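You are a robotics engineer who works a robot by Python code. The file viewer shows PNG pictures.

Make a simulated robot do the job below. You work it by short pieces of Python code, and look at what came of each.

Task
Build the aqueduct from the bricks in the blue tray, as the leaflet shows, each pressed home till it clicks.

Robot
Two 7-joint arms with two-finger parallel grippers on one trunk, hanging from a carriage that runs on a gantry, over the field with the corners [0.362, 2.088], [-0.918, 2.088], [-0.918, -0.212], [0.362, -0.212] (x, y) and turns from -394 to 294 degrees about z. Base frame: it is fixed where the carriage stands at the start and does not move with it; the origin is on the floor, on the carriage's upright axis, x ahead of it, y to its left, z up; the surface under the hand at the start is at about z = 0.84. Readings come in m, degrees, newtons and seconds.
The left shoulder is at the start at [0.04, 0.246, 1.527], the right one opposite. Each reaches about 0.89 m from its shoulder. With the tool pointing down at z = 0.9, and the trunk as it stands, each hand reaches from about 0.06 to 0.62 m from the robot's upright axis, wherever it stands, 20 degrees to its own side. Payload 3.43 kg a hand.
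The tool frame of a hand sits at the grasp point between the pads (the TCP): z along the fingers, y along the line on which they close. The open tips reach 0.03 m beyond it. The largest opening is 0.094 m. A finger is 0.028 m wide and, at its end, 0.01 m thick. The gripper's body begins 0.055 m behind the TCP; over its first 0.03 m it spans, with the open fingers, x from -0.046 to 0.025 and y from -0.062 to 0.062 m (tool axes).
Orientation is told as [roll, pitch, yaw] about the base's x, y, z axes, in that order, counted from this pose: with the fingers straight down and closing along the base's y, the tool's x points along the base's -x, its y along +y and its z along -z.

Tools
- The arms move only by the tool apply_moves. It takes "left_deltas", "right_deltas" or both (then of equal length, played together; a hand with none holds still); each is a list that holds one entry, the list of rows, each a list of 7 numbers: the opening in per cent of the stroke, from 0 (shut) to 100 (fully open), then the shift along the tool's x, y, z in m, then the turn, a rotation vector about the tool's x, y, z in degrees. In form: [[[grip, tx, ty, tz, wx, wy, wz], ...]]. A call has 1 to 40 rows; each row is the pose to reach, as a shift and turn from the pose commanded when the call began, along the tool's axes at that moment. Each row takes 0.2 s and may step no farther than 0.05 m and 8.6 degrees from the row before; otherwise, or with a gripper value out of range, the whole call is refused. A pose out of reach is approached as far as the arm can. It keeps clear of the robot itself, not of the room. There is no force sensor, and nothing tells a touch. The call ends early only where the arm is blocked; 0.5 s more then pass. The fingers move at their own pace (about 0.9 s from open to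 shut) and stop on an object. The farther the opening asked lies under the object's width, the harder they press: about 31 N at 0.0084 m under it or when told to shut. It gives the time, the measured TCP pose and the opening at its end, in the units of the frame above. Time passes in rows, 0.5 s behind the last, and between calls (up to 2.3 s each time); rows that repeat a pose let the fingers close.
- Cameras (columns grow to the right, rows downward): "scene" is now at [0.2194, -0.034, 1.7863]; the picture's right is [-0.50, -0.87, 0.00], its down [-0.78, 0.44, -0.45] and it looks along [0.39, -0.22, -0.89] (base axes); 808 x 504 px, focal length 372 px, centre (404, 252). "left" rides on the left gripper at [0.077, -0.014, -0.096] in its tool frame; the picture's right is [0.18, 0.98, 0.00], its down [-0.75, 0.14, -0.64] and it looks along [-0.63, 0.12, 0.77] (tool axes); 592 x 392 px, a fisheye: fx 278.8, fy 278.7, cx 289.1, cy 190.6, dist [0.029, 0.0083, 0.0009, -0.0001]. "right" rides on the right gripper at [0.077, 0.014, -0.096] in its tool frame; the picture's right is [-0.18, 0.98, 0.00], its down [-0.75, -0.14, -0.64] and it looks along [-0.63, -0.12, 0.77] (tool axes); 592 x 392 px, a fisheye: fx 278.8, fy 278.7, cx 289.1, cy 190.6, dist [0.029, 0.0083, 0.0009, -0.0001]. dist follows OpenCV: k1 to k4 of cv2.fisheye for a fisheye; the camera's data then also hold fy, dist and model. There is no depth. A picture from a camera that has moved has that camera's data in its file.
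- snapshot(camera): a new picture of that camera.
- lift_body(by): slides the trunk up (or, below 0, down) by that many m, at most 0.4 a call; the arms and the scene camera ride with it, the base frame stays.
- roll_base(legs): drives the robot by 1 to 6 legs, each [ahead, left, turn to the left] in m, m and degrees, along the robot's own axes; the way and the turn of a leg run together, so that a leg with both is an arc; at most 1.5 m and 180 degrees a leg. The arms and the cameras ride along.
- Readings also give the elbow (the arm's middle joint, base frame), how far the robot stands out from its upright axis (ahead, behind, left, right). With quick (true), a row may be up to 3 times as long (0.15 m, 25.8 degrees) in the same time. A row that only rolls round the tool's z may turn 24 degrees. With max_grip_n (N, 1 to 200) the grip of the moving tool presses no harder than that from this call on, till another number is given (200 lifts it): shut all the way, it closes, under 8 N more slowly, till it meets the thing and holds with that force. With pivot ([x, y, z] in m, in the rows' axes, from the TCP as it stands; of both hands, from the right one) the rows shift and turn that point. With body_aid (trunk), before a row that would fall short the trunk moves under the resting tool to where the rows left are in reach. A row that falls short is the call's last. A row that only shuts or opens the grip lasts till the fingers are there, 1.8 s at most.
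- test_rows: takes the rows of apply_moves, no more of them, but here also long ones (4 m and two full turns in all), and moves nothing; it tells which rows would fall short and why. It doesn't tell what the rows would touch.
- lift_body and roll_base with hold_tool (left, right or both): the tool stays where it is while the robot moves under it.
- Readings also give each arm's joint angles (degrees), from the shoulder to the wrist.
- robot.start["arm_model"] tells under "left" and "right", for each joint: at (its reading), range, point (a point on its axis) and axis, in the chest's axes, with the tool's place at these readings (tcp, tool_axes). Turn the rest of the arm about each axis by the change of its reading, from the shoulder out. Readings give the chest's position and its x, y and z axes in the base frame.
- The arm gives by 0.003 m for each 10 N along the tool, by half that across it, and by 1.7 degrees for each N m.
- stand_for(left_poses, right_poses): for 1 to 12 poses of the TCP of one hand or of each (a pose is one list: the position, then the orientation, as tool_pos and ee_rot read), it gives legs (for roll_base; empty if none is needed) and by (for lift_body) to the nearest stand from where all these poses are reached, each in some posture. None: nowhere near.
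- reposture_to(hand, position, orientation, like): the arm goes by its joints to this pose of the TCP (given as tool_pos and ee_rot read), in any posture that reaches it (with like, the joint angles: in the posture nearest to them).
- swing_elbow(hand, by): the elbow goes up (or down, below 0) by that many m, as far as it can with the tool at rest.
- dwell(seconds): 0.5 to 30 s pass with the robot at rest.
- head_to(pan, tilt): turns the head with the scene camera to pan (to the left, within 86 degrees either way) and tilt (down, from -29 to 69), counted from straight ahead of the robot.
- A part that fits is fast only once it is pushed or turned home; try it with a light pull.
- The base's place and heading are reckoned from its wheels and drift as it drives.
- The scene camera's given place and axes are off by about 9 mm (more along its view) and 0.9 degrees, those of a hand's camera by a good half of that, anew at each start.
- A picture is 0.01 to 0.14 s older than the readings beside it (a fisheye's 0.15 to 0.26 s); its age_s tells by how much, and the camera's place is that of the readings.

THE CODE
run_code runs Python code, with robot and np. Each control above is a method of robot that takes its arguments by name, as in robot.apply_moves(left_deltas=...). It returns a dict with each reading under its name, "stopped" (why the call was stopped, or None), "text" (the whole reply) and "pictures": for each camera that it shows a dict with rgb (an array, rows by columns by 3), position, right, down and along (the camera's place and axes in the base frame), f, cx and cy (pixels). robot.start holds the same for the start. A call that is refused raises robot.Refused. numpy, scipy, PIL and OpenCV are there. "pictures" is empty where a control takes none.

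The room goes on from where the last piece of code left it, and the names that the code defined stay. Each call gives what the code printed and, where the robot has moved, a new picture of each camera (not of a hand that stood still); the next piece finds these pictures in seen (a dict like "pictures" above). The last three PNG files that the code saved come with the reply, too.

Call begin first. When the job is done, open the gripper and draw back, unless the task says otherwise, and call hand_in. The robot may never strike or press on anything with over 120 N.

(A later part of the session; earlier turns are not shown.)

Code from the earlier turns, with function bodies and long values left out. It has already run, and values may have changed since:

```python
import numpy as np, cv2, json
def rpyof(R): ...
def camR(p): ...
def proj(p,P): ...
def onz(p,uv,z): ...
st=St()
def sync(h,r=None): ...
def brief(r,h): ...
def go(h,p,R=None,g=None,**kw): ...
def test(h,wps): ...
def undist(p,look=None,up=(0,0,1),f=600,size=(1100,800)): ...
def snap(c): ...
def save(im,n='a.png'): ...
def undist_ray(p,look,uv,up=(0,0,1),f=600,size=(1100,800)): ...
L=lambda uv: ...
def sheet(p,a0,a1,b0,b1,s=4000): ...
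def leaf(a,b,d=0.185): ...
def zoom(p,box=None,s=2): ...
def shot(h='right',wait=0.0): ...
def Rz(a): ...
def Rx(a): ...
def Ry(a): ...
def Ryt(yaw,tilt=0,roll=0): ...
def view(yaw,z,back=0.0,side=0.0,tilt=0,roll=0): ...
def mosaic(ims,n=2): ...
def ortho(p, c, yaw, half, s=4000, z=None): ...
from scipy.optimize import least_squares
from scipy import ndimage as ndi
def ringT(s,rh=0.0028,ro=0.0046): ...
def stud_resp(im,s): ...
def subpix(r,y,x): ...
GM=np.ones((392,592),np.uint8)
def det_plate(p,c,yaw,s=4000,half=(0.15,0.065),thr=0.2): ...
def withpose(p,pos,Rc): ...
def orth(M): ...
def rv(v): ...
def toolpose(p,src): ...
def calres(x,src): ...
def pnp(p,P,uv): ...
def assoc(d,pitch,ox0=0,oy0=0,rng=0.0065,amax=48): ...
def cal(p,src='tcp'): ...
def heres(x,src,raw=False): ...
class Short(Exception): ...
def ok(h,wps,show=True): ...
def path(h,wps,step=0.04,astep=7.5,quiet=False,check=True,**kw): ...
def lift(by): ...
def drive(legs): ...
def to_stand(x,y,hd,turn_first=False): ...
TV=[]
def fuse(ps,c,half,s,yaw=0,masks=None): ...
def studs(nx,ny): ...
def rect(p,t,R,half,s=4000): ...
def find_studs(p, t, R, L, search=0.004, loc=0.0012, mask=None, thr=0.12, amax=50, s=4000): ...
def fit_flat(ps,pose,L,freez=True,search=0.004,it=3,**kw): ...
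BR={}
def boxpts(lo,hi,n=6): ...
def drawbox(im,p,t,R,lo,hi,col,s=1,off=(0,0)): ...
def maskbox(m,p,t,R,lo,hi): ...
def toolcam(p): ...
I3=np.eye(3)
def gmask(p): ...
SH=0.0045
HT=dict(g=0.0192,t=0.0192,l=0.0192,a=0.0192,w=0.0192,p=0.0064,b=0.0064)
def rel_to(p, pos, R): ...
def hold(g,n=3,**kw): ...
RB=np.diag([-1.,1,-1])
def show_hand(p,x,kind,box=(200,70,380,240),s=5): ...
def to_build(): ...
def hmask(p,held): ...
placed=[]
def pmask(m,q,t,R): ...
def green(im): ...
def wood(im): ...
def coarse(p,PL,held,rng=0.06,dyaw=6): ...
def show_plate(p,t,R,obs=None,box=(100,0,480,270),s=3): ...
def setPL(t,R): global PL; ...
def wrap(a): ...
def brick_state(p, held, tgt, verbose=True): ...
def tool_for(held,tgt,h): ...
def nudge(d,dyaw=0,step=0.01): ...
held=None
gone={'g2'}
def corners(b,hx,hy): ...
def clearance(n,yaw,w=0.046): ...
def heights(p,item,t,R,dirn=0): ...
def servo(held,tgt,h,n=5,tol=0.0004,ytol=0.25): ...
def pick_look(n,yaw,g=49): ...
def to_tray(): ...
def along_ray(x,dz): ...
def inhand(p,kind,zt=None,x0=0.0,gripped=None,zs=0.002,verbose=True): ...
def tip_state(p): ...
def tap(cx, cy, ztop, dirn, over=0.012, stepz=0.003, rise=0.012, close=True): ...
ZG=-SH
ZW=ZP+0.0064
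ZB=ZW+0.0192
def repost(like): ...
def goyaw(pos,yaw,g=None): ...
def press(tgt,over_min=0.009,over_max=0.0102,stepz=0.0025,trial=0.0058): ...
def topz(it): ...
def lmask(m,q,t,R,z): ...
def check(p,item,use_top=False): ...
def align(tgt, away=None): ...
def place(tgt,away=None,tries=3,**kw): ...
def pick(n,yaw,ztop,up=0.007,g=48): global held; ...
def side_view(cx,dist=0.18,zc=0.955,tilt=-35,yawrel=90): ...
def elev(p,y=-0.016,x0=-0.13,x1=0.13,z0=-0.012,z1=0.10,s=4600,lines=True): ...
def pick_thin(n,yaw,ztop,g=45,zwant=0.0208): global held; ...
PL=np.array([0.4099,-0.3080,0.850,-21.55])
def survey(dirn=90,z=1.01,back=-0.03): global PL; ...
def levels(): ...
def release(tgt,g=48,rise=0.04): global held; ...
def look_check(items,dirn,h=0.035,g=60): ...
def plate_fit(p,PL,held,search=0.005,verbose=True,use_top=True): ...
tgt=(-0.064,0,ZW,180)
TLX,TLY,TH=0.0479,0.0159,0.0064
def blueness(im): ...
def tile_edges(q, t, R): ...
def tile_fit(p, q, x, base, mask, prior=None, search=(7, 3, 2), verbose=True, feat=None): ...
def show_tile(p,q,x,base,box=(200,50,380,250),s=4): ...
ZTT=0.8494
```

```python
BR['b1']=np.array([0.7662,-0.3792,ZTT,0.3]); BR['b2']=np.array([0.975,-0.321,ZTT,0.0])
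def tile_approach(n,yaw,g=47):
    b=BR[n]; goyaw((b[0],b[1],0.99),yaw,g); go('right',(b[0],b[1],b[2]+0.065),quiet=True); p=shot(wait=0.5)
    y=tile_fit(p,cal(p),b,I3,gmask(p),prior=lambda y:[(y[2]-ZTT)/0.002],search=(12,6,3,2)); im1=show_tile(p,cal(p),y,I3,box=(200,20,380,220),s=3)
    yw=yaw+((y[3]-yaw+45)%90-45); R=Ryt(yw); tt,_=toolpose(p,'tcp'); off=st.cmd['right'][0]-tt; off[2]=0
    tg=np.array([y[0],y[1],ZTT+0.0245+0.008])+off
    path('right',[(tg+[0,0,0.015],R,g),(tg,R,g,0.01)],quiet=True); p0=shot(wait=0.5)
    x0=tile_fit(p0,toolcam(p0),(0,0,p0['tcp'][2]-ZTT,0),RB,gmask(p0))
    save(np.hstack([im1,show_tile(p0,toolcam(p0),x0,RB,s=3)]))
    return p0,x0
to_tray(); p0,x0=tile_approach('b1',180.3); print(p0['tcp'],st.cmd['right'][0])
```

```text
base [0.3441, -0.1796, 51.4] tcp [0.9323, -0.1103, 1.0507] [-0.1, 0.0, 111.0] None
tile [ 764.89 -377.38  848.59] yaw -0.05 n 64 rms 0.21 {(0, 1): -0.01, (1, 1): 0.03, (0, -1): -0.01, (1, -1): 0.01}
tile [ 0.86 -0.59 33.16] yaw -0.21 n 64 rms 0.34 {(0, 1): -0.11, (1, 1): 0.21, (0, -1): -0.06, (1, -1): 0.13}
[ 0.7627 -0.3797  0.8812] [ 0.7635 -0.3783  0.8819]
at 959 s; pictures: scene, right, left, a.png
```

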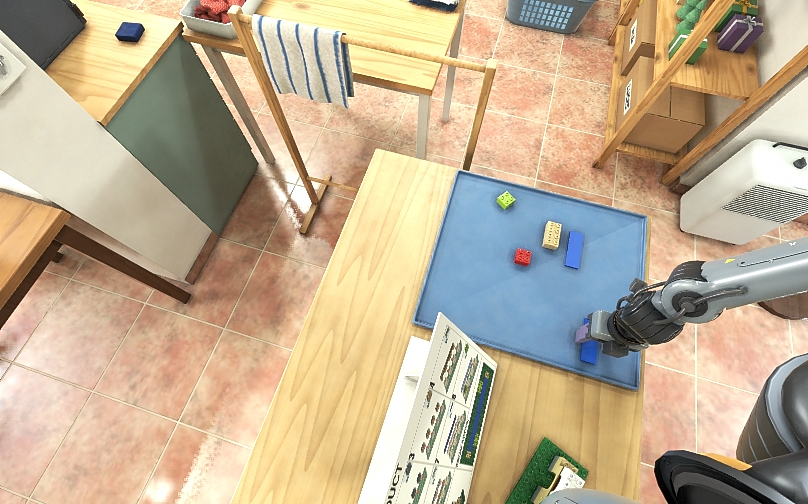

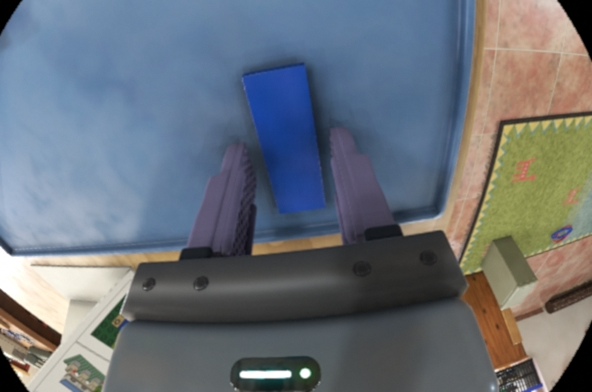

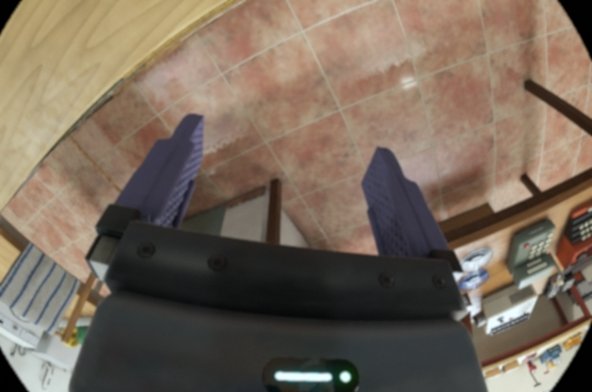

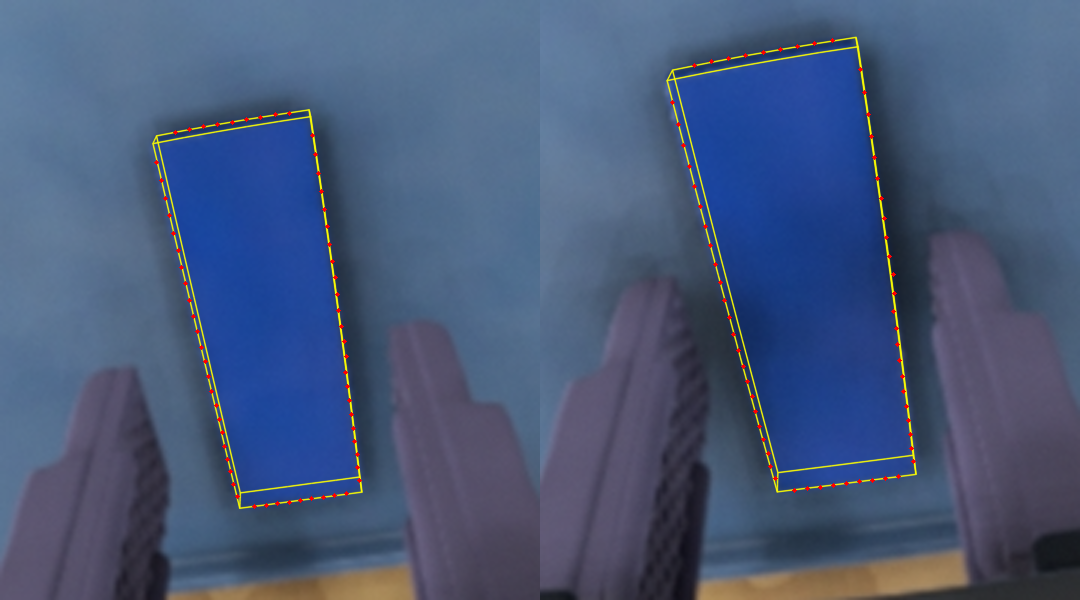

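```python
def tile_grab(n,x0,zwant=0.0250):
    global held
    for it in range(4):
        c,R=st.cmd['right']; d=np.array([x0[0],x0[1]+0.0003,x0[2]-zwant])
        if it and abs(d[1])<0.001 and abs(d[0])<0.002 and abs(d[2])<0.0007 and abs(x0[3])<0.6: break
        go('right',c+R@(d*(1 if it==0 else 0.8)),Rz(x0[3]*0.8)@R,quiet=True,check=False,step=0.004); p0=shot(wait=0.5)
        x0=tile_fit(p0,toolcam(p0),(0,0,zwant,0),RB,gmask(p0))
    hold(0); w=st.last['right_width']
    go('right',st.cmd['right'][0]+[0,0,0.04],step=0.01,quiet=True); p2=shot(wait=0.5)
    x2=tile_fit(p2,toolcam(p2),(x0[0],-0.0003,x0[2],0.1),RB,gmask(p2))
    print('width',w,p2['w']); assert 0.028<p2['w']<0.033
    held=dict(kind='b',x=x2,p=p2,x0=x0); gone.add(n); save(show_tile(p2,toolcam(p2),x2,RB,s=4),'hand.png')
tile_grab('b1',x0)
```

```text
tile [ 0.45 -0.33 25.24] yaw -0.26 n 64 rms 0.41 {(0, 1): -0.06, (1, 1): 0.1, (0, -1): -0.03, (1, -1): 0.01}
tile [ 0.35 -0.27 25.82] yaw 0.25 n 37 rms 0.30 {(0, 1): -0.16, (1, 1): 0.45, (0, -1): -0.08, (1, -1): 0.27}
width 0.0307 0.0307
at 966 s; pictures: scene, right, hand.png
```

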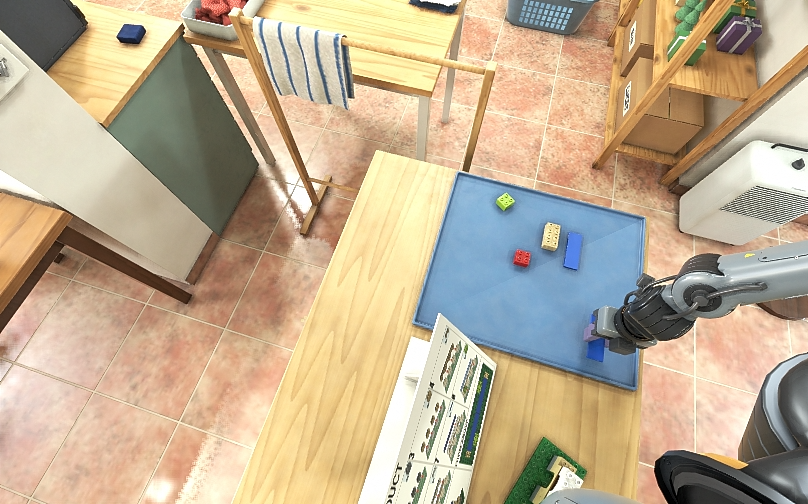

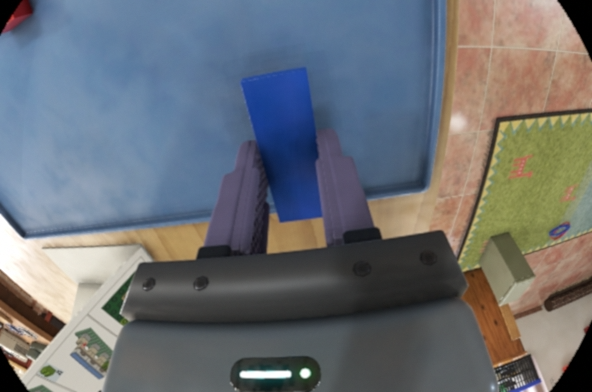

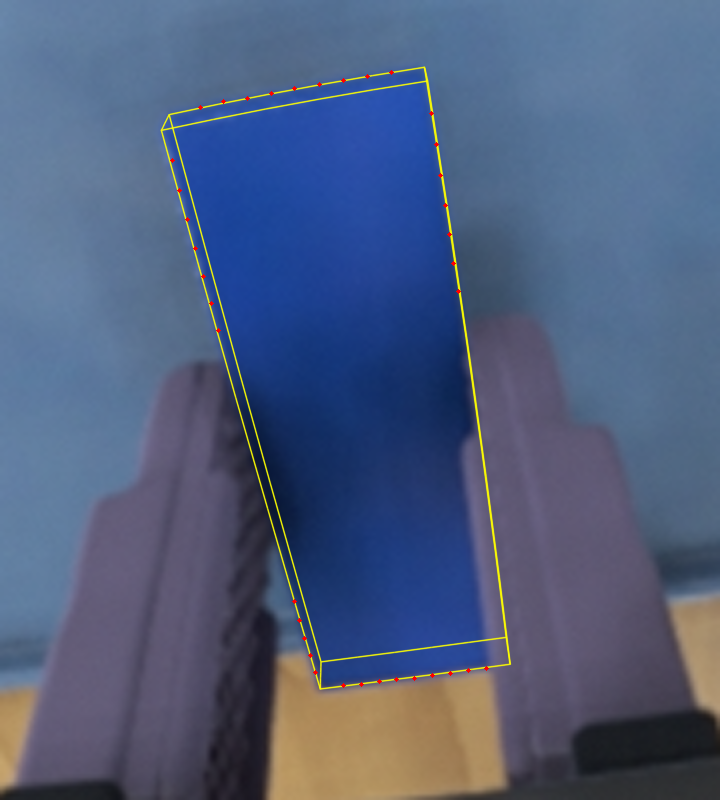

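```python
held['x']=np.array([0.00045,-0.00032,0.0253,0.1])
to_build(); survey(z=1.03,back=-0.005)
tgt=(0.048,0,ZB,0)
try: align(tgt)
except AssertionError as e: print('align',e); servo(held,tgt,0.0062,n=7,tol=0.00045)
res=press(tgt,over_min=0.008,over_max=0.008); print(res)
save(show_plate(shot(),*st.fit),'b.png')
```

```text
base [-0.0005, -0.0012, 0.1] tcp [0.1056, -0.4565, 1.0296] [0.3, 0.2, 128.7] None
plate [ 0.4126 -0.3103  0.8497] rpy [ -0.22   0.12 -22.04] n 49 top 17 rms 0.15
plate shift mm [ 1.1 -0.6 -1.9]
err mm [-0.21  0.66 17.07] yaw -0.08 tilt [ 0.26 -0.11] n 16 cmd-tcp [ 0.3 -0.4  0.1] plate [  0.4122  -0.3105   0.8506 -22.1194]
err mm [-0.08  0.66 18.21] yaw -0.05 tilt [ 0.23 -0.13] n 18 cmd-tcp [ 0.1 -0.8 -0.4] plate [  0.4121  -0.3102   0.8504 -22.1517]
err mm [ 0.31 -0.45  6.17] yaw -0.07 tilt [ 0.21 -0.1 ] n 19 cmd-tcp [-0.3 -0.6  0.6] plate [  0.4127  -0.3096   0.8497 -22.1278]
err mm [ 0.4  -0.4   6.44] yaw -0.09 tilt [ 0.21 -0.11] n 19 cmd-tcp [-0.5 -0.3  0.7] plate [  0.4127  -0.3097   0.8494 -22.1062]
err mm [0.7  1.   6.83] yaw -0.07 tilt [ 0.23 -0.07] n 18 cmd-tcp [-0.8 -0.3  0.5] plate [  0.4121  -0.3106   0.8491 -22.1286]
err mm [ 0.37 -0.06  6.63] yaw -0.07 tilt [ 0.22 -0.1 ] n 19 cmd-tcp [-0.9 -0.7  0.2] plate [  0.4124  -0.3096   0.8495 -22.132 ]
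  over -0.0 err [0.46 0.03 3.39] yaw -0.02 dz [nan]
  over 2.1 err [0.49 0.02 2.99] yaw -0.02 dz [nan]
  over 4.5 err [0.49 0.05 2.87] yaw 0.00 dz [nan]
  over 6.7 err [0.52 0.03 2.6 ] yaw 0.01 dz [nan]
  over 8.1 err [0.51 0.03 2.53] yaw 0.01 dz [nan]
force limit
True
at 990 s; pictures: scene, right, left, plate.png, b.png
```

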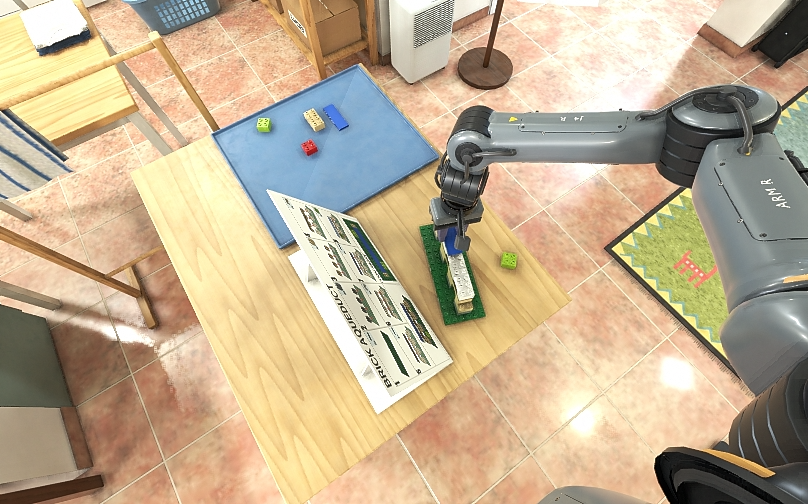

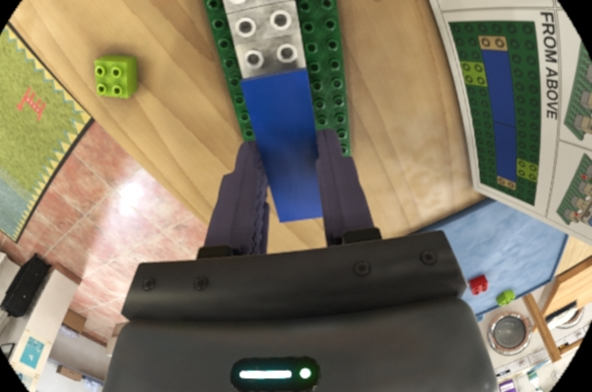

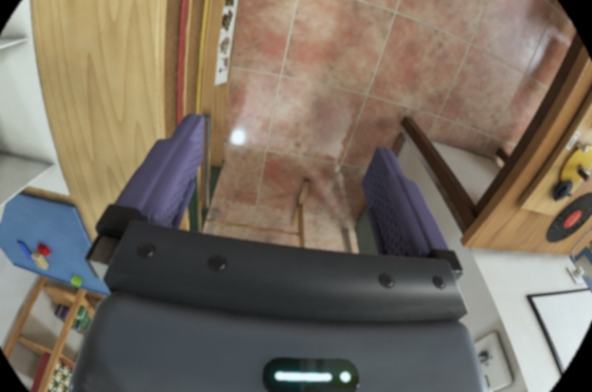

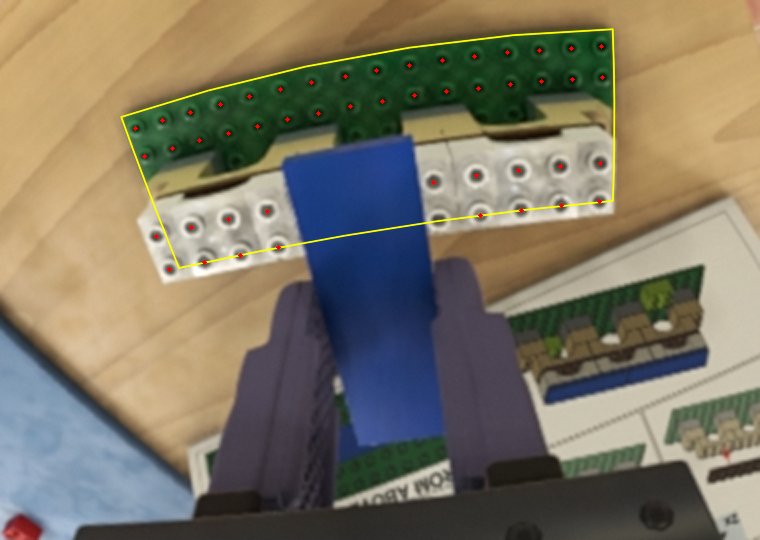

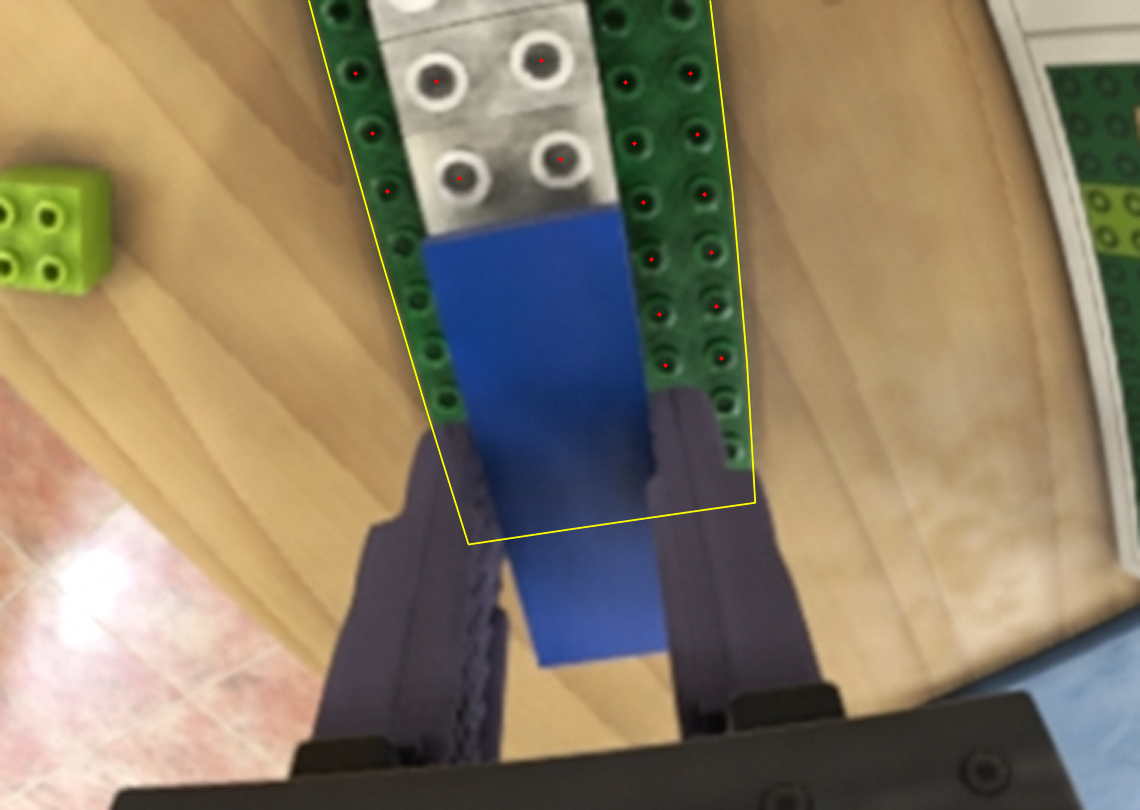

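```python
release(tgt); it=placed[-1]
tap(it[1],it[2],topz(it),0,over=0.018)
st.loose=[]
nudge((0,0,0.03),step=0.02); hold(60); p=shot(wait=0.5); t,R,ob=plate_fit(p,PL,None)
q=withpose(cal(p),R.T@(cal(p)['position']-t),R.T@camR(cal(p)))
x=tile_fit(p,q,(it[1],0,topz(it),0),I3,gmask(p),prior=lambda y:[(y[0]-it[1])/0.0001,y[1]/0.0001]); print('expected top',topz(it))
save(show_tile(p,q,x,I3,box=(200,20,380,220)))
```

```text
tap (0.048, 0) xy [ 1.1 -0.4] (over,z): [(3.1, 4.14), (6.0, 3.98), (8.8, 3.76), (11.3, 3.34), (12.1, 1.09), (14.8, 0.81), (17.6, 0.61)]
plate [ 0.4128 -0.311   0.8505] rpy [ -0.06   0.05 -22.09] n 30 top 4 rms 0.15
tile [49.7  -0.02 82.84] yaw -0.28 n 64 rms 0.85 {(0, 1): 0.43, (1, 1): -0.58, (0, -1): 0.39, (1, -1): -0.83}
expected top 0.0851
at 1008 s; pictures: scene, right, a.png
```

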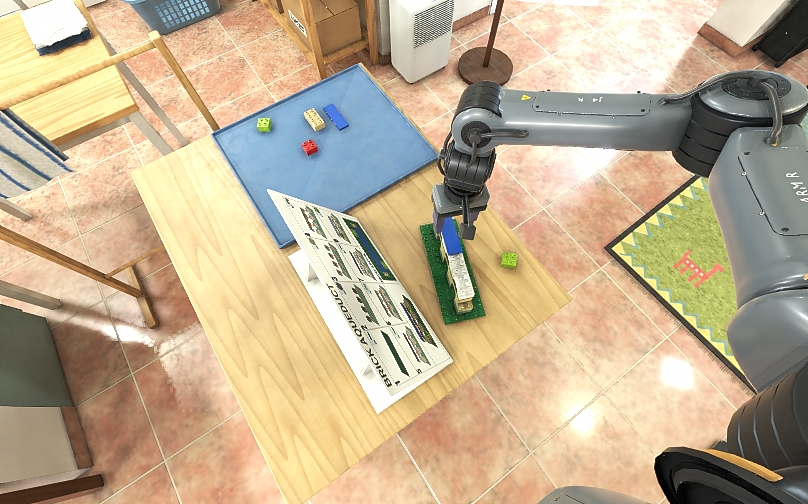

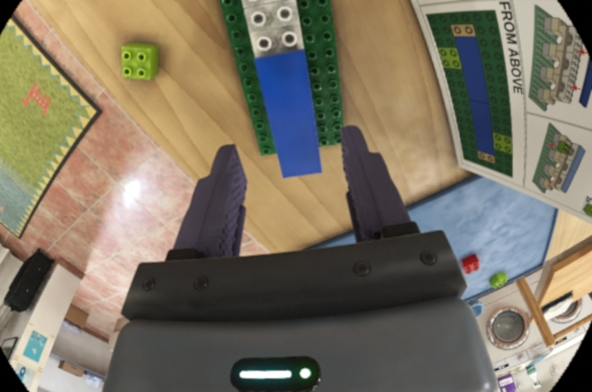

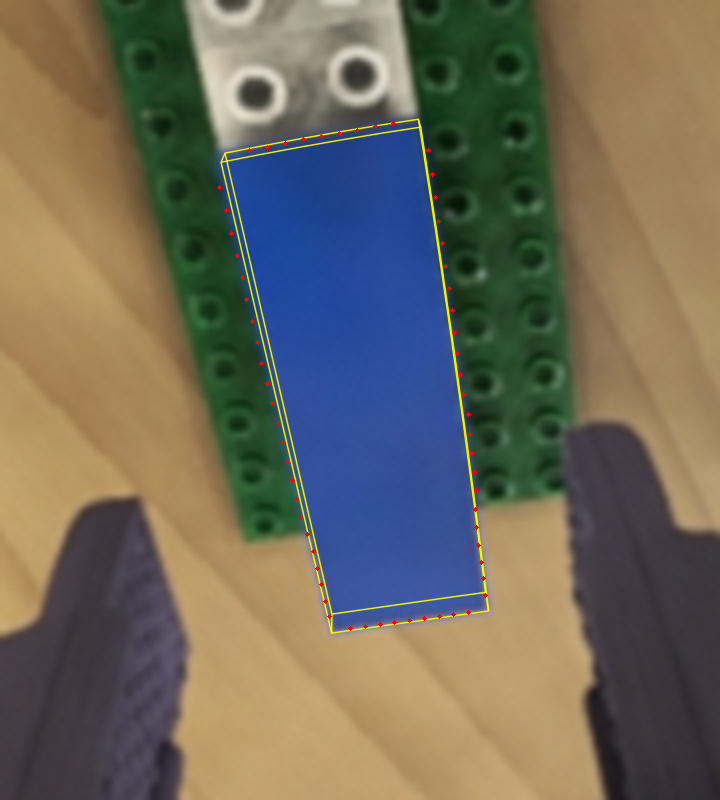

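```python
to_tray(); p0,x0=tile_approach('b2',180.0); tile_grab('b2',x0)
```

```text
base [0.3485, -0.178, 53.2] tcp [0.9381, -0.0919, 1.0499] [0.1, 0.1, 112.8] None
tile [ 974.97 -319.22  849.12] yaw -0.53 n 64 rms 0.23 {(0, 1): 0.02, (1, 1): -0.04, (0, -1): 0.04, (1, -1): -0.02}
tile [-0.58 -0.24 32.2 ] yaw -0.33 n 64 rms 0.43 {(0, 1): -0.02, (1, 1): -0.03, (0, -1): -0.01, (1, -1): -0.02}
tile [-0.73  0.45 25.88] yaw -0.48 n 64 rms 0.51 {(0, 1): -0.02, (1, 1): -0.03, (0, -1): -0.01, (1, -1): -0.03}
tile [-0.29 -0.21 25.63] yaw 0.09 n 64 rms 0.53 {(0, 1): -0.03, (1, 1): 0.1, (0, -1): -0.02, (1, -1): -0.12}
tile [ 0.07 -0.18 26.14] yaw 0.15 n 37 rms 0.43 {(0, 1): -0.18, (1, 1): 0.65, (0, -1): -0.12, (1, -1): 0.37}
width 0.0307 0.0307
at 1027 s; pictures: scene, right, left, a.png, hand.png
```

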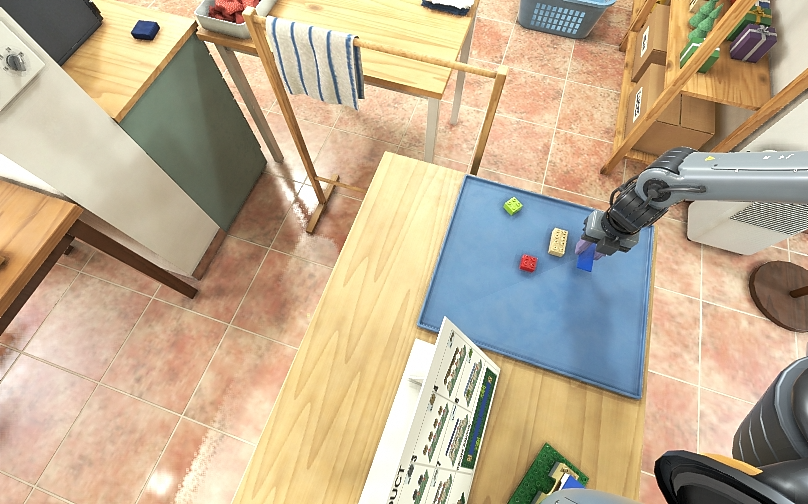

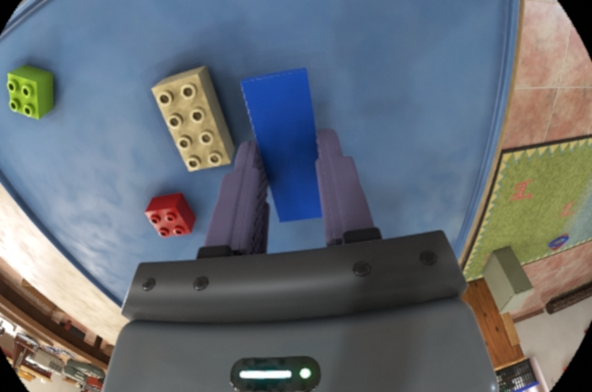

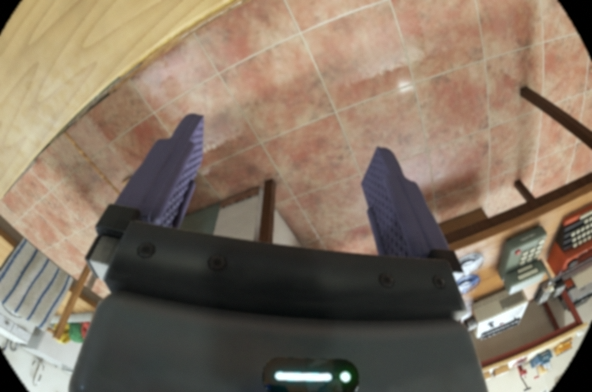

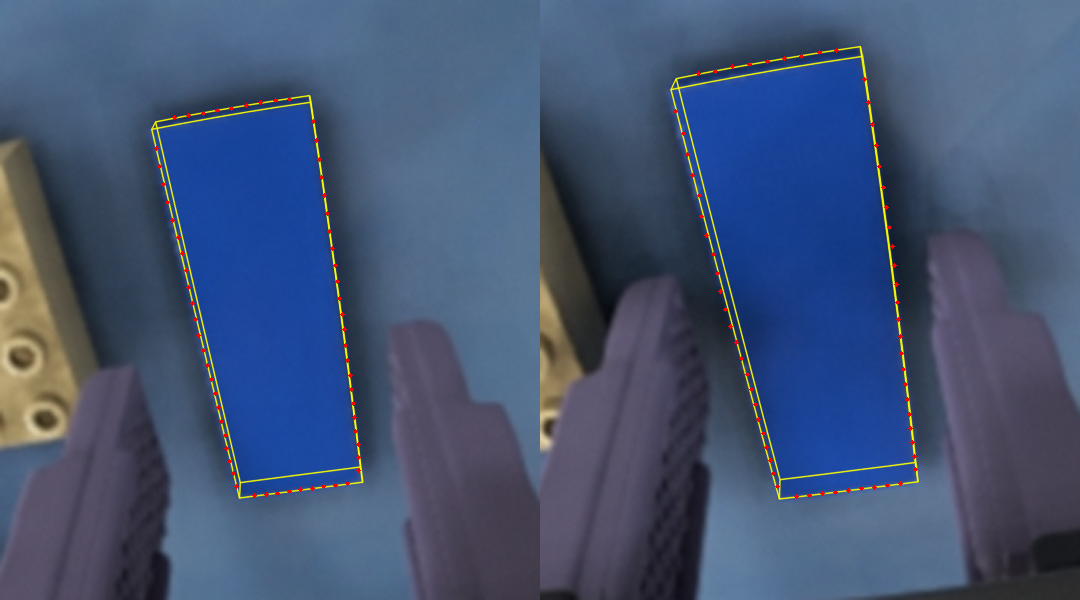

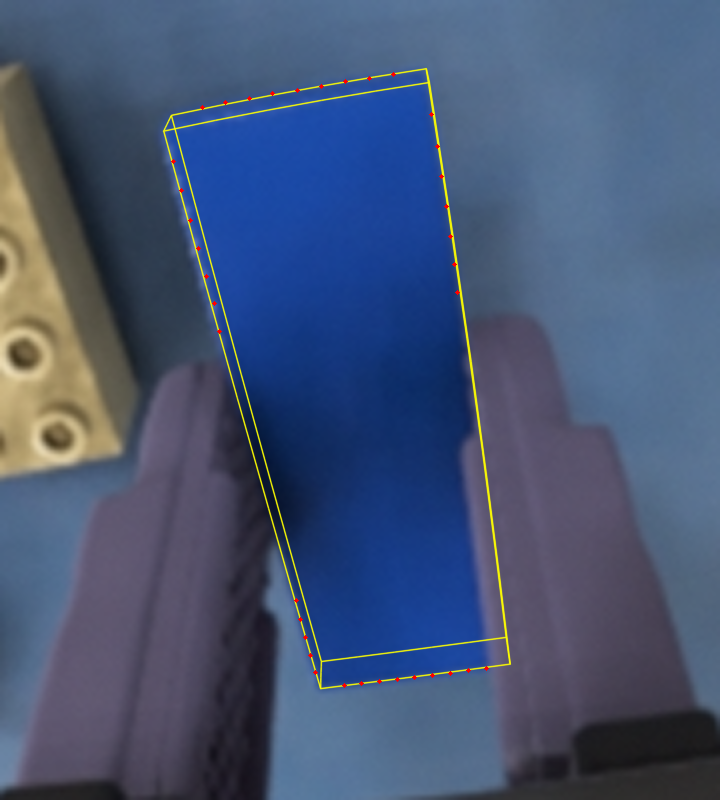

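```python
held['x']=np.array([0.00055,-0.00032,0.0253,0.1])
to_build(); survey(z=1.03,back=-0.005)
tgt=(-0.048,0,ZB,0)
try: align(tgt,away=(-1,0))
except AssertionError as e: print('align',e); servo(held,tgt,0.0062,n=7,tol=0.00045)
res=press(tgt,over_min=0.008,over_max=0.008); print(res)
save(show_plate(shot(),*st.fit),'b.png')
```

```text
base [-0.0112, -0.0072, 0.6] tcp [0.2604, -0.5857, 1.0304] [0.0, 0.1, 126.7] None
plate [ 0.4127 -0.3096  0.8501] rpy [ -0.23   0.14 -22.2 ] n 42 top 10 rms 0.14
plate shift mm [-1.4  0.1  0.5]
err mm [-0.27 -0.53 18.15] yaw 0.05 tilt [-0.02 -0.09] n 21 cmd-tcp [ 1.6  1.6 -1. ] plate [  0.4119  -0.3108   0.8511 -22.1496]
err mm [-0.33 -0.49 18.11] yaw 0.10 tilt [ 0.   -0.07] n 21 cmd-tcp [ 2.   1.8 -1.1] plate [  0.4118  -0.311    0.8511 -22.1969]
err mm [-2.93 -0.13  6.79] yaw 0.11 tilt [-0.06 -0.02] n 20 cmd-tcp [ 1.2  1.3 -1.2] plate [  0.4125  -0.3106   0.851  -22.206 ]
err mm [0.27 0.16 6.58] yaw 0.11 tilt [ 0.02 -0.04] n 20 cmd-tcp [ 0.6  2.2 -0.9] plate [  0.4123  -0.3114   0.8506 -22.2123]
  over 0.6 err [-0.01 -0.37  3.97] yaw 0.07 dz [nan]
  over 2.3 err [0.51 0.16 3.17] yaw 0.17 dz [nan]
  over 4.6 err [0.61 0.15 2.98] yaw 0.16 dz [nan]
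  over 7.0 err [0.63 0.17 2.88] yaw 0.17 dz [nan]
  over 8.1 err [0.63 0.15 2.76] yaw 0.19 dz [nan]
force limit
True
at 1050 s; pictures: scene, right, left, plate.png, b.png
```

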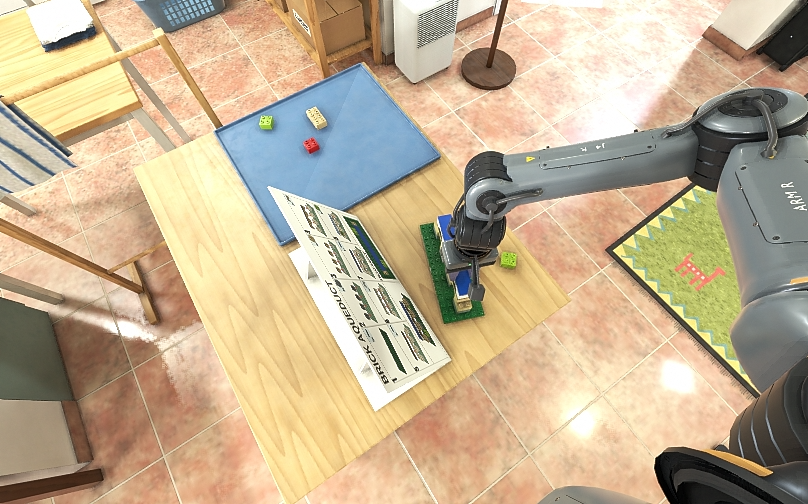

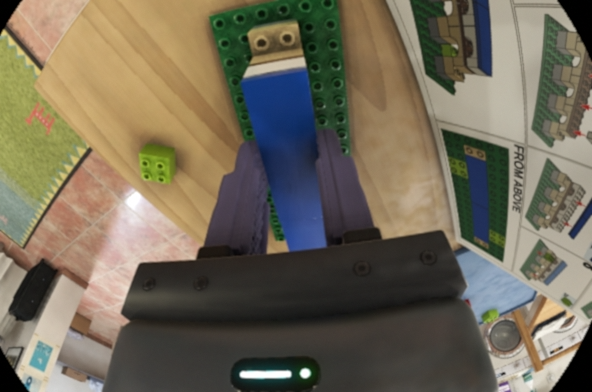

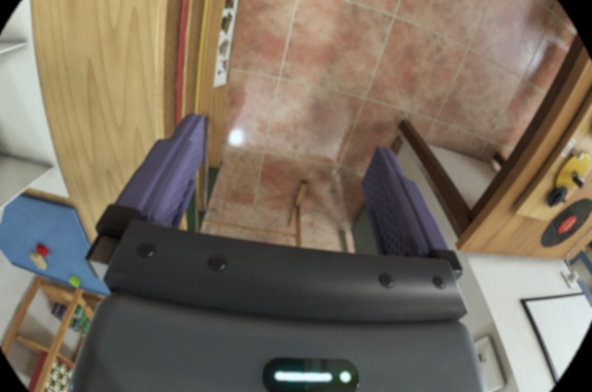

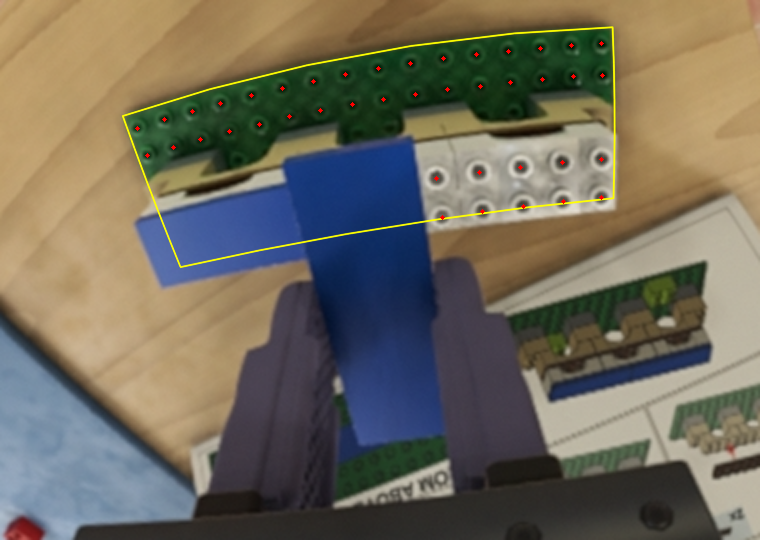

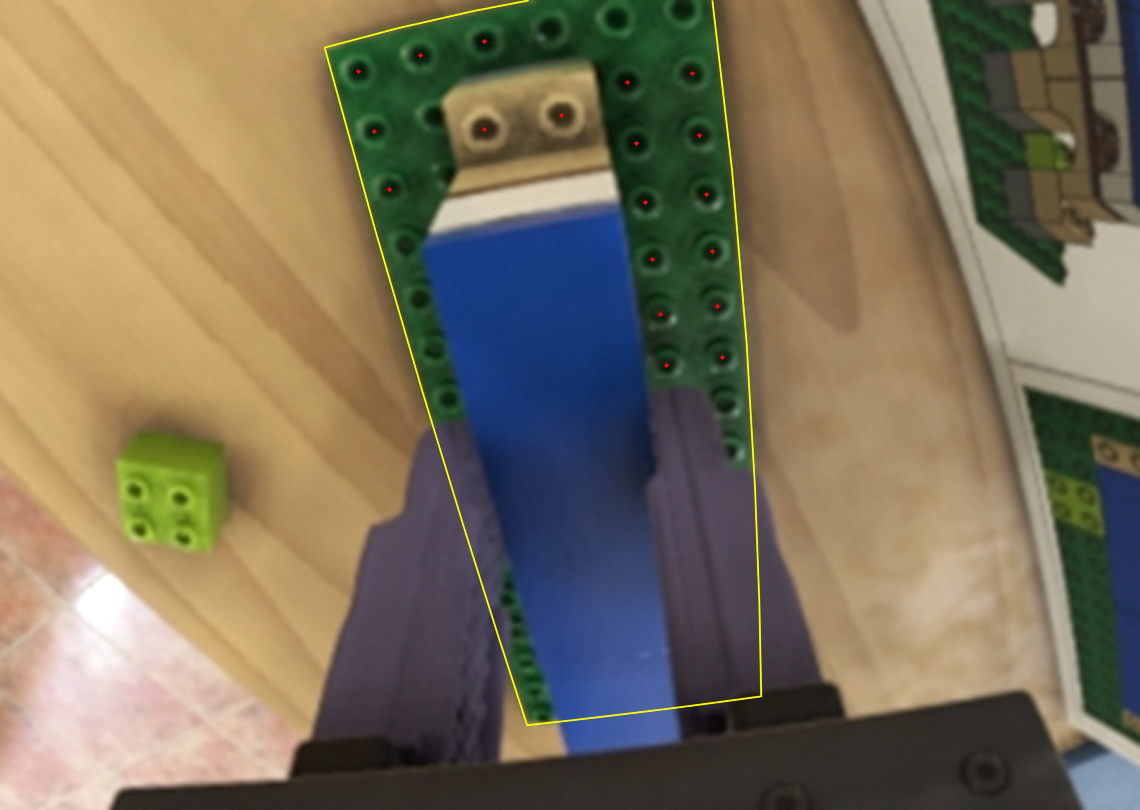

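```python
release(tgt); it=placed[-1]
tap(it[1],it[2],topz(it),0,over=0.018)
st.loose=[]
for cx,dr in((-0.016,0),(0.016,0),(0.080,0),(-0.080,180)):
    if dr==180: nudge((0,0,0.03),step=0.02); goyaw(st.cmd['right'][0],PL[3]+180)
    tap(cx,0,topz(it),dr,over=0.012,stepz=0.004)
```

```text
tap (-0.048, 0) xy [ 1.  -0.6] (over,z): [(3.2, 4.15), (6.0, 4.0), (8.7, 3.67), (11.5, 3.53), (11.6, 0.64), (14.5, 0.51), (17.5, 0.49), (17.9, 0.36)]
tap (-0.016, 0) xy [-0.1 -0.5] (over,z): [(0.3, 1.27), (4.1, 1.09), (7.7, 0.68), (11.6, 0.63)]
tap (0.016, 0) xy [-0.6 -0.4] (over,z): [(0.0, 1.02), (3.9, 0.88), (7.6, 0.64), (11.7, 0.72)]
tap (0.08, 0) xy [-0.2  0.3] (over,z): [(0.1, 1.15), (3.9, 0.91), (7.8, 0.8), (11.7, 0.68)]
tap (-0.08, 0) xy [ 0.  -0.1] (over,z): [(0.7, 1.7), (4.5, 1.48), (8.2, 1.16), (11.9, 1.03)]
at 1110 s; pictures: scene, right
```

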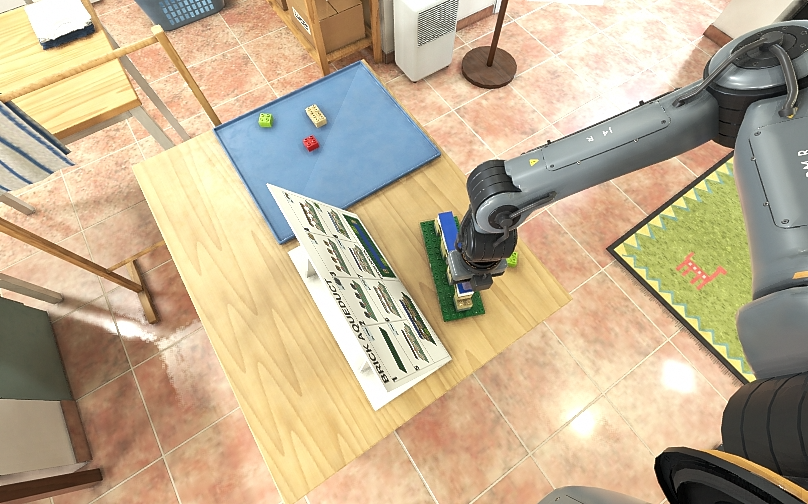

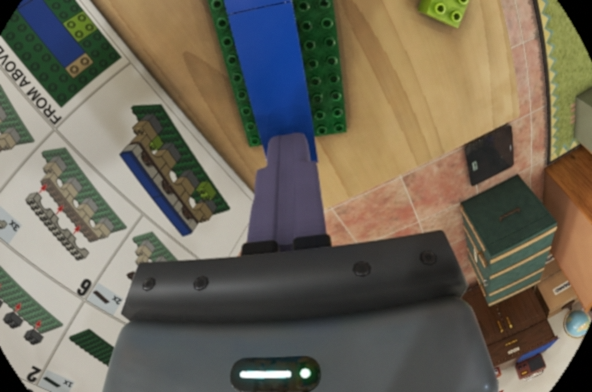

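```python
c=st.cmd['right'][0]; go('right',(c[0],c[1],1.03),g=100,quiet=True)
def elev(p,y=-0.016,x0=-0.13,x1=0.13,z0=-0.012,z1=0.095,s=4600):
    q=cal(p); t=PL[:3]; R=Rz(PL[3]); sg=-np.sign(y)
    Rw=np.array([sg*R[:,0],R[:,2],-sg*R[:,1]]).T
    im,_=rect(q,t+R@[(x0+x1)/2,y,(z0+z1)/2],Rw,((x1-x0)/2,(z1-z0)/2),s); return im.copy()
SV=[]
for i,cx in enumerate((-0.045,0.045)):
    pos,R=side_view(cx,dist=0.195,zc=0.985,tilt=-42); print(pos)
    if i==0: goyaw((pos[0],pos[1],1.03),PL[3]+90); go('right',(pos[0],pos[1],1.02),R,quiet=True)
    go('right',pos,R,quiet=True); SV.append(shot(wait=0.5))
save(np.vstack([elev(p) for p in SV]))
```

```text
[ 0.3606 -0.3576  0.9652]
[ 0.4438 -0.3918  0.9652]
at 1118 s; pictures: scene, right, a.png
```

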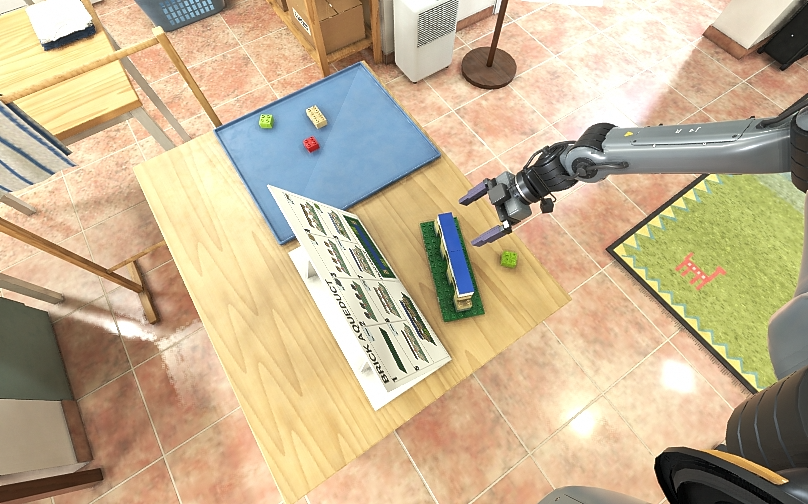

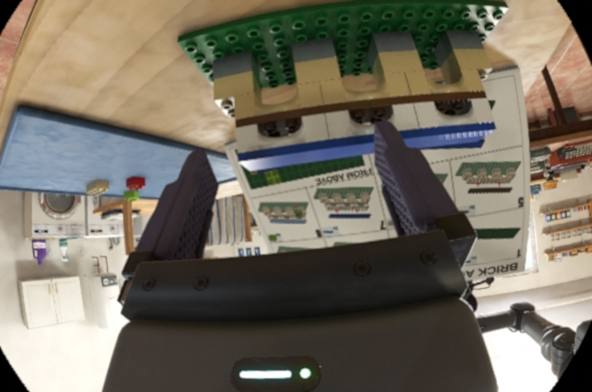

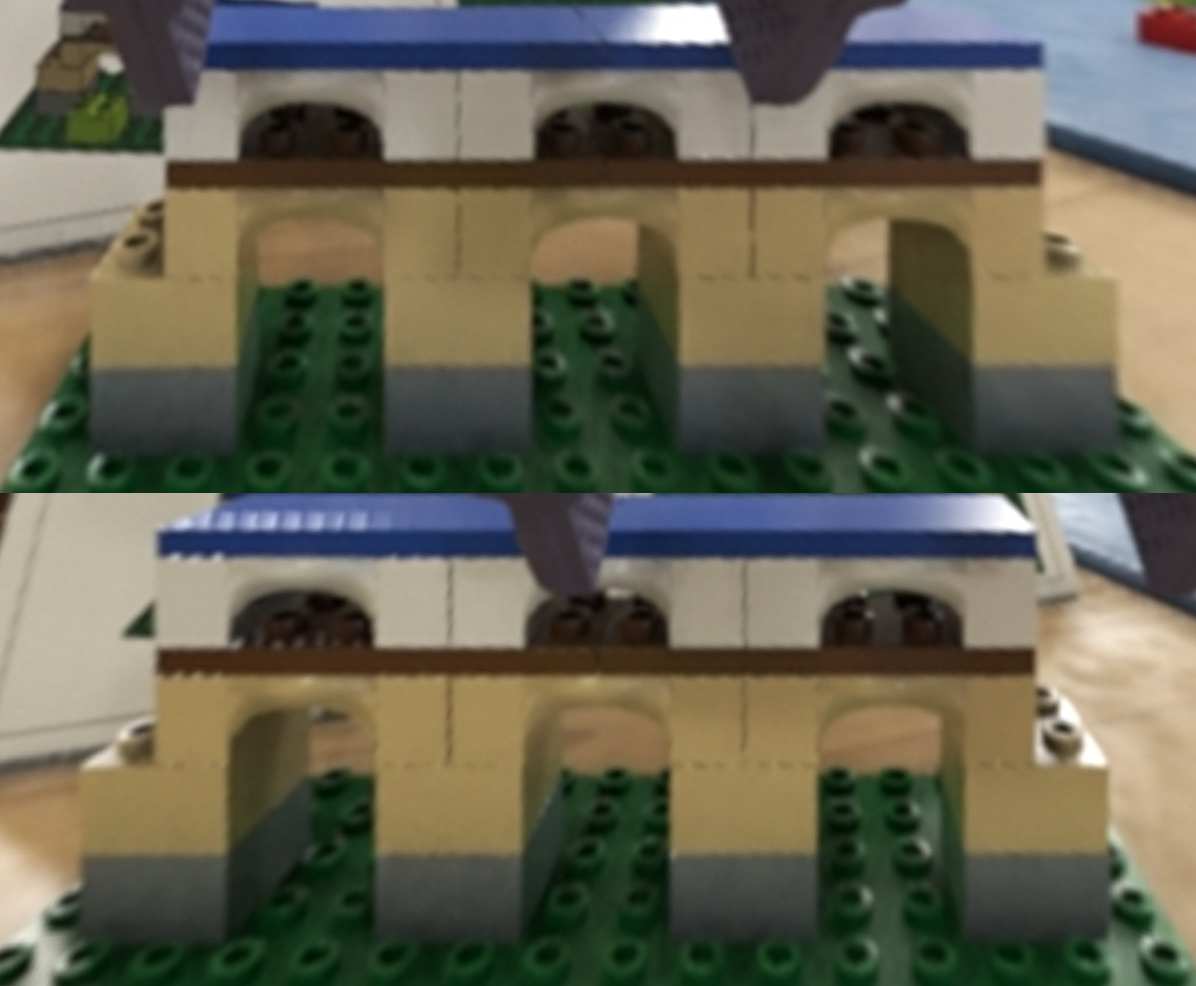

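```python
def pick(n,yaw,ztop,up=0.007,g=48,xw=0.0):
    global held
    k=n[0]; p,y=pick_look(n,yaw,g)
    yw=yaw+((y[3]-yaw+45)%90-45); zb=ztop-SH-HT[k]; R=Ryt(yw)
    tg=np.array([y[0],y[1],zb+up+0.03])-R[:,0]*xw; zw=0.03+up-SH-HT[k]+0.0007
    tt,_=toolpose(p,'tcp'); off=st.cmd['right'][0]-tt; off[2]=0
    path('right',[(tg+off+[0,0,0.02],R,g),(tg+off,R,g,0.01)],quiet=True); p0=shot(wait=0.5)
    zt=p0['tcp'][2]-ztop; x0,_=inhand(p0,k,zt,xw)
    for it in range(3):
        d=np.array([x0[0]-xw,x0[1]+0.0003,x0[2]-zw])
        if abs(d[1])<0.0012 and abs(d[0])<0.0012 and abs(d[2])<0.001 and abs(x0[3])<0.8: break
        c,R=st.cmd['right']; go('right',c+R@(0.8*d),Rz(x0[3]*0.8)@R,quiet=True,check=False); p0=shot(wait=0.5); x0,_=inhand(p0,k,zw,xw)
    hold(0); w=st.last['right_width']
    go('right',st.cmd['right'][0]+[0,0,0.05],step=0.015,quiet=True); p2=shot(wait=0.5); x2,_=inhand(p2,k,x0[2],x0[0],zs=0.00015)
    print('width',w,p2['w']); assert 0.028<p2['w']<0.033
    if abs(x2[0]-x0[0])<0.0008: x2[0]=0.4*x2[0]+0.6*x0[0]
    held=dict(kind=k,x=x2,p=p2); gone.add(n); save(show_hand(p2,x2,k,s=3),'hand.png')
c=st.cmd['right'][0]; go('right',c+[-0.01,-0.025,0.06],quiet=True); go('right',(0.35,-0.44,1.0),Ryt(68),g=48,quiet=True); p=shot(wait=0.5)
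f=p['rgb'].astype(float); m=(f[...,1]>110)&(f[...,2]<0.5*f[...,1])&(f[...,0]<0.88*f[...,1])&(f[...,0]>0.55*f[...,1]); m[200:]=0
lab,k=ndi.label(m); i=1+np.argmax(ndi.sum(m,lab,range(1,k+1))); yy,xx=np.nonzero(lab==i); c0=onz(cal(p),(xx.mean(),yy.mean()),0.857)[0]; print(c0)
best=None
for yw in range(0,90,10):
    y,cnt,e=fit_flat([cal(p)],np.r_[c0[:2],0.864,yw],studs(2,2),mask=gmask(p),search=0.005,freez=False)
    if y is not None and cnt==4 and (best is None or e<best[1]): best=(y,e)
print(best); BR['l1']=best[0]
yw=68+((best[0][3]-68+45)%90-45)
pick('l1',yw,0.8640,up=0.010,xw=-0.0045)
```

```text
[ 0.3488 -0.4379  0.857 ]
(array([ 0.3497, -0.4369,  0.864 , 44.8445]), np.float64(0.07318238377202152))
look l1 [ 0.3499 -0.4367  0.864  44.8707] 4 0.03 shift [0.2 0.2 0. ]
inhand mm [-4.17  0.72 17.96] yaw 0.04 n 4 rms 0.06
inhand mm [-4.18 -0.24 18.  ] yaw 0.09 n 4 rms 0.15
width 0.0305 0.0305
at 1128 s; pictures: scene, right, hand.png
```

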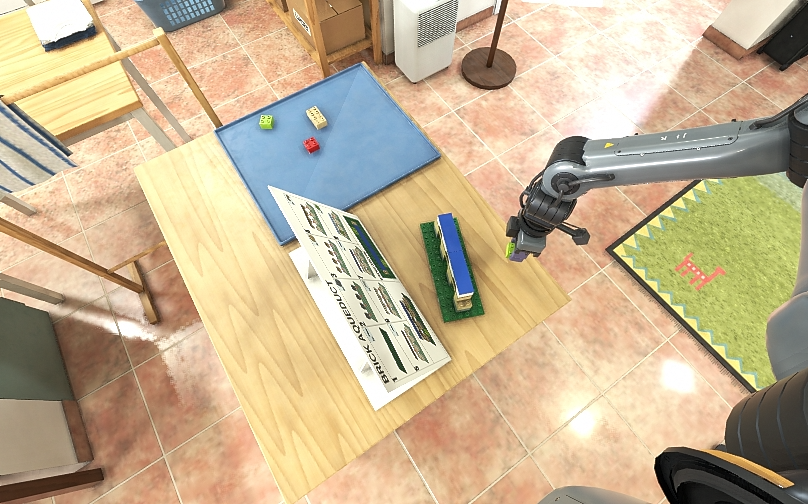

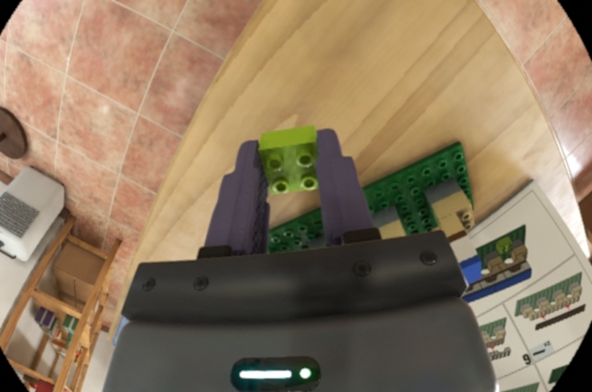

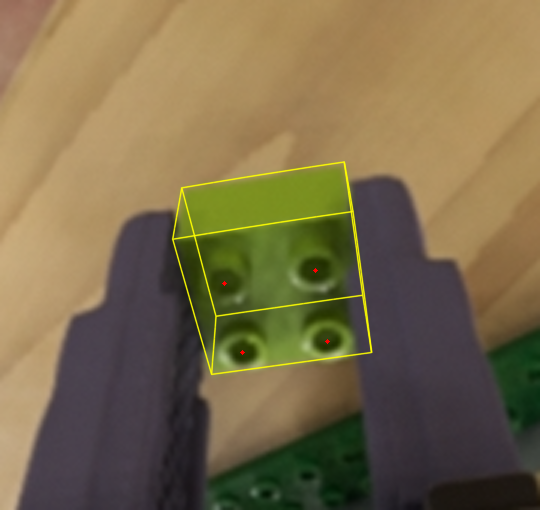

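```python
c=st.cmd['right'][0]; go('right',(c[0],c[1],1.03),quiet=True)
survey(z=1.03,back=-0.005)
def lime_approach(tgt,away):
    sh=lambda d:(tgt[0]+away[0]*d,tgt[1]+away[1]*d,tgt[2],tgt[3])
    pos,R=tool_for(held,sh(0.012),0.03)
    goyaw((pos[0],pos[1],1.03),rpyof(R)[2]); go('right',pos,R,quiet=True,step=0.02)
    p,e=servo(held,sh(0.006),0.025,n=2)
    nudge((-0.5*e[0],-0.5*e[1],-0.0185-e[2]))
    p,e=servo(held,sh(0.003),0.0065,n=2)
    p,e=servo(held,sh(0.0002),0.0063,n=8)
    save(show_plate(p,*st.fit,box=(60,0,560,270),s=2),'b.png')
tgt=(-0.064,-0.032,ZG,90); lime_approach(tgt,(0,-1))
```

```text
Traceback (most recent call last):
  File "code79", line 3, in <module>
    survey(z=1.03,back=-0.005)
    ~~~~~~^^^^^^^^^^^^^^^^^^^^
  File "code59", line 8, in survey
    old=PL.copy(); new=coarse(p,PL,held); t,R,ob=plate_fit(p,new,held)
                                                 ~~~~~~~~~^^^^^^^^^^^^
  File "code66", line 10, in plate_fit
    assert Ps and sum(map(len,Ps))>=7,('few studs',sum(map(len,Ps)))
           ^^^^^^^^^^^^^^^^^^^^^^^^^^
AssertionError: ('few studs', 5)
at 1131 s; pictures: scene, right
```

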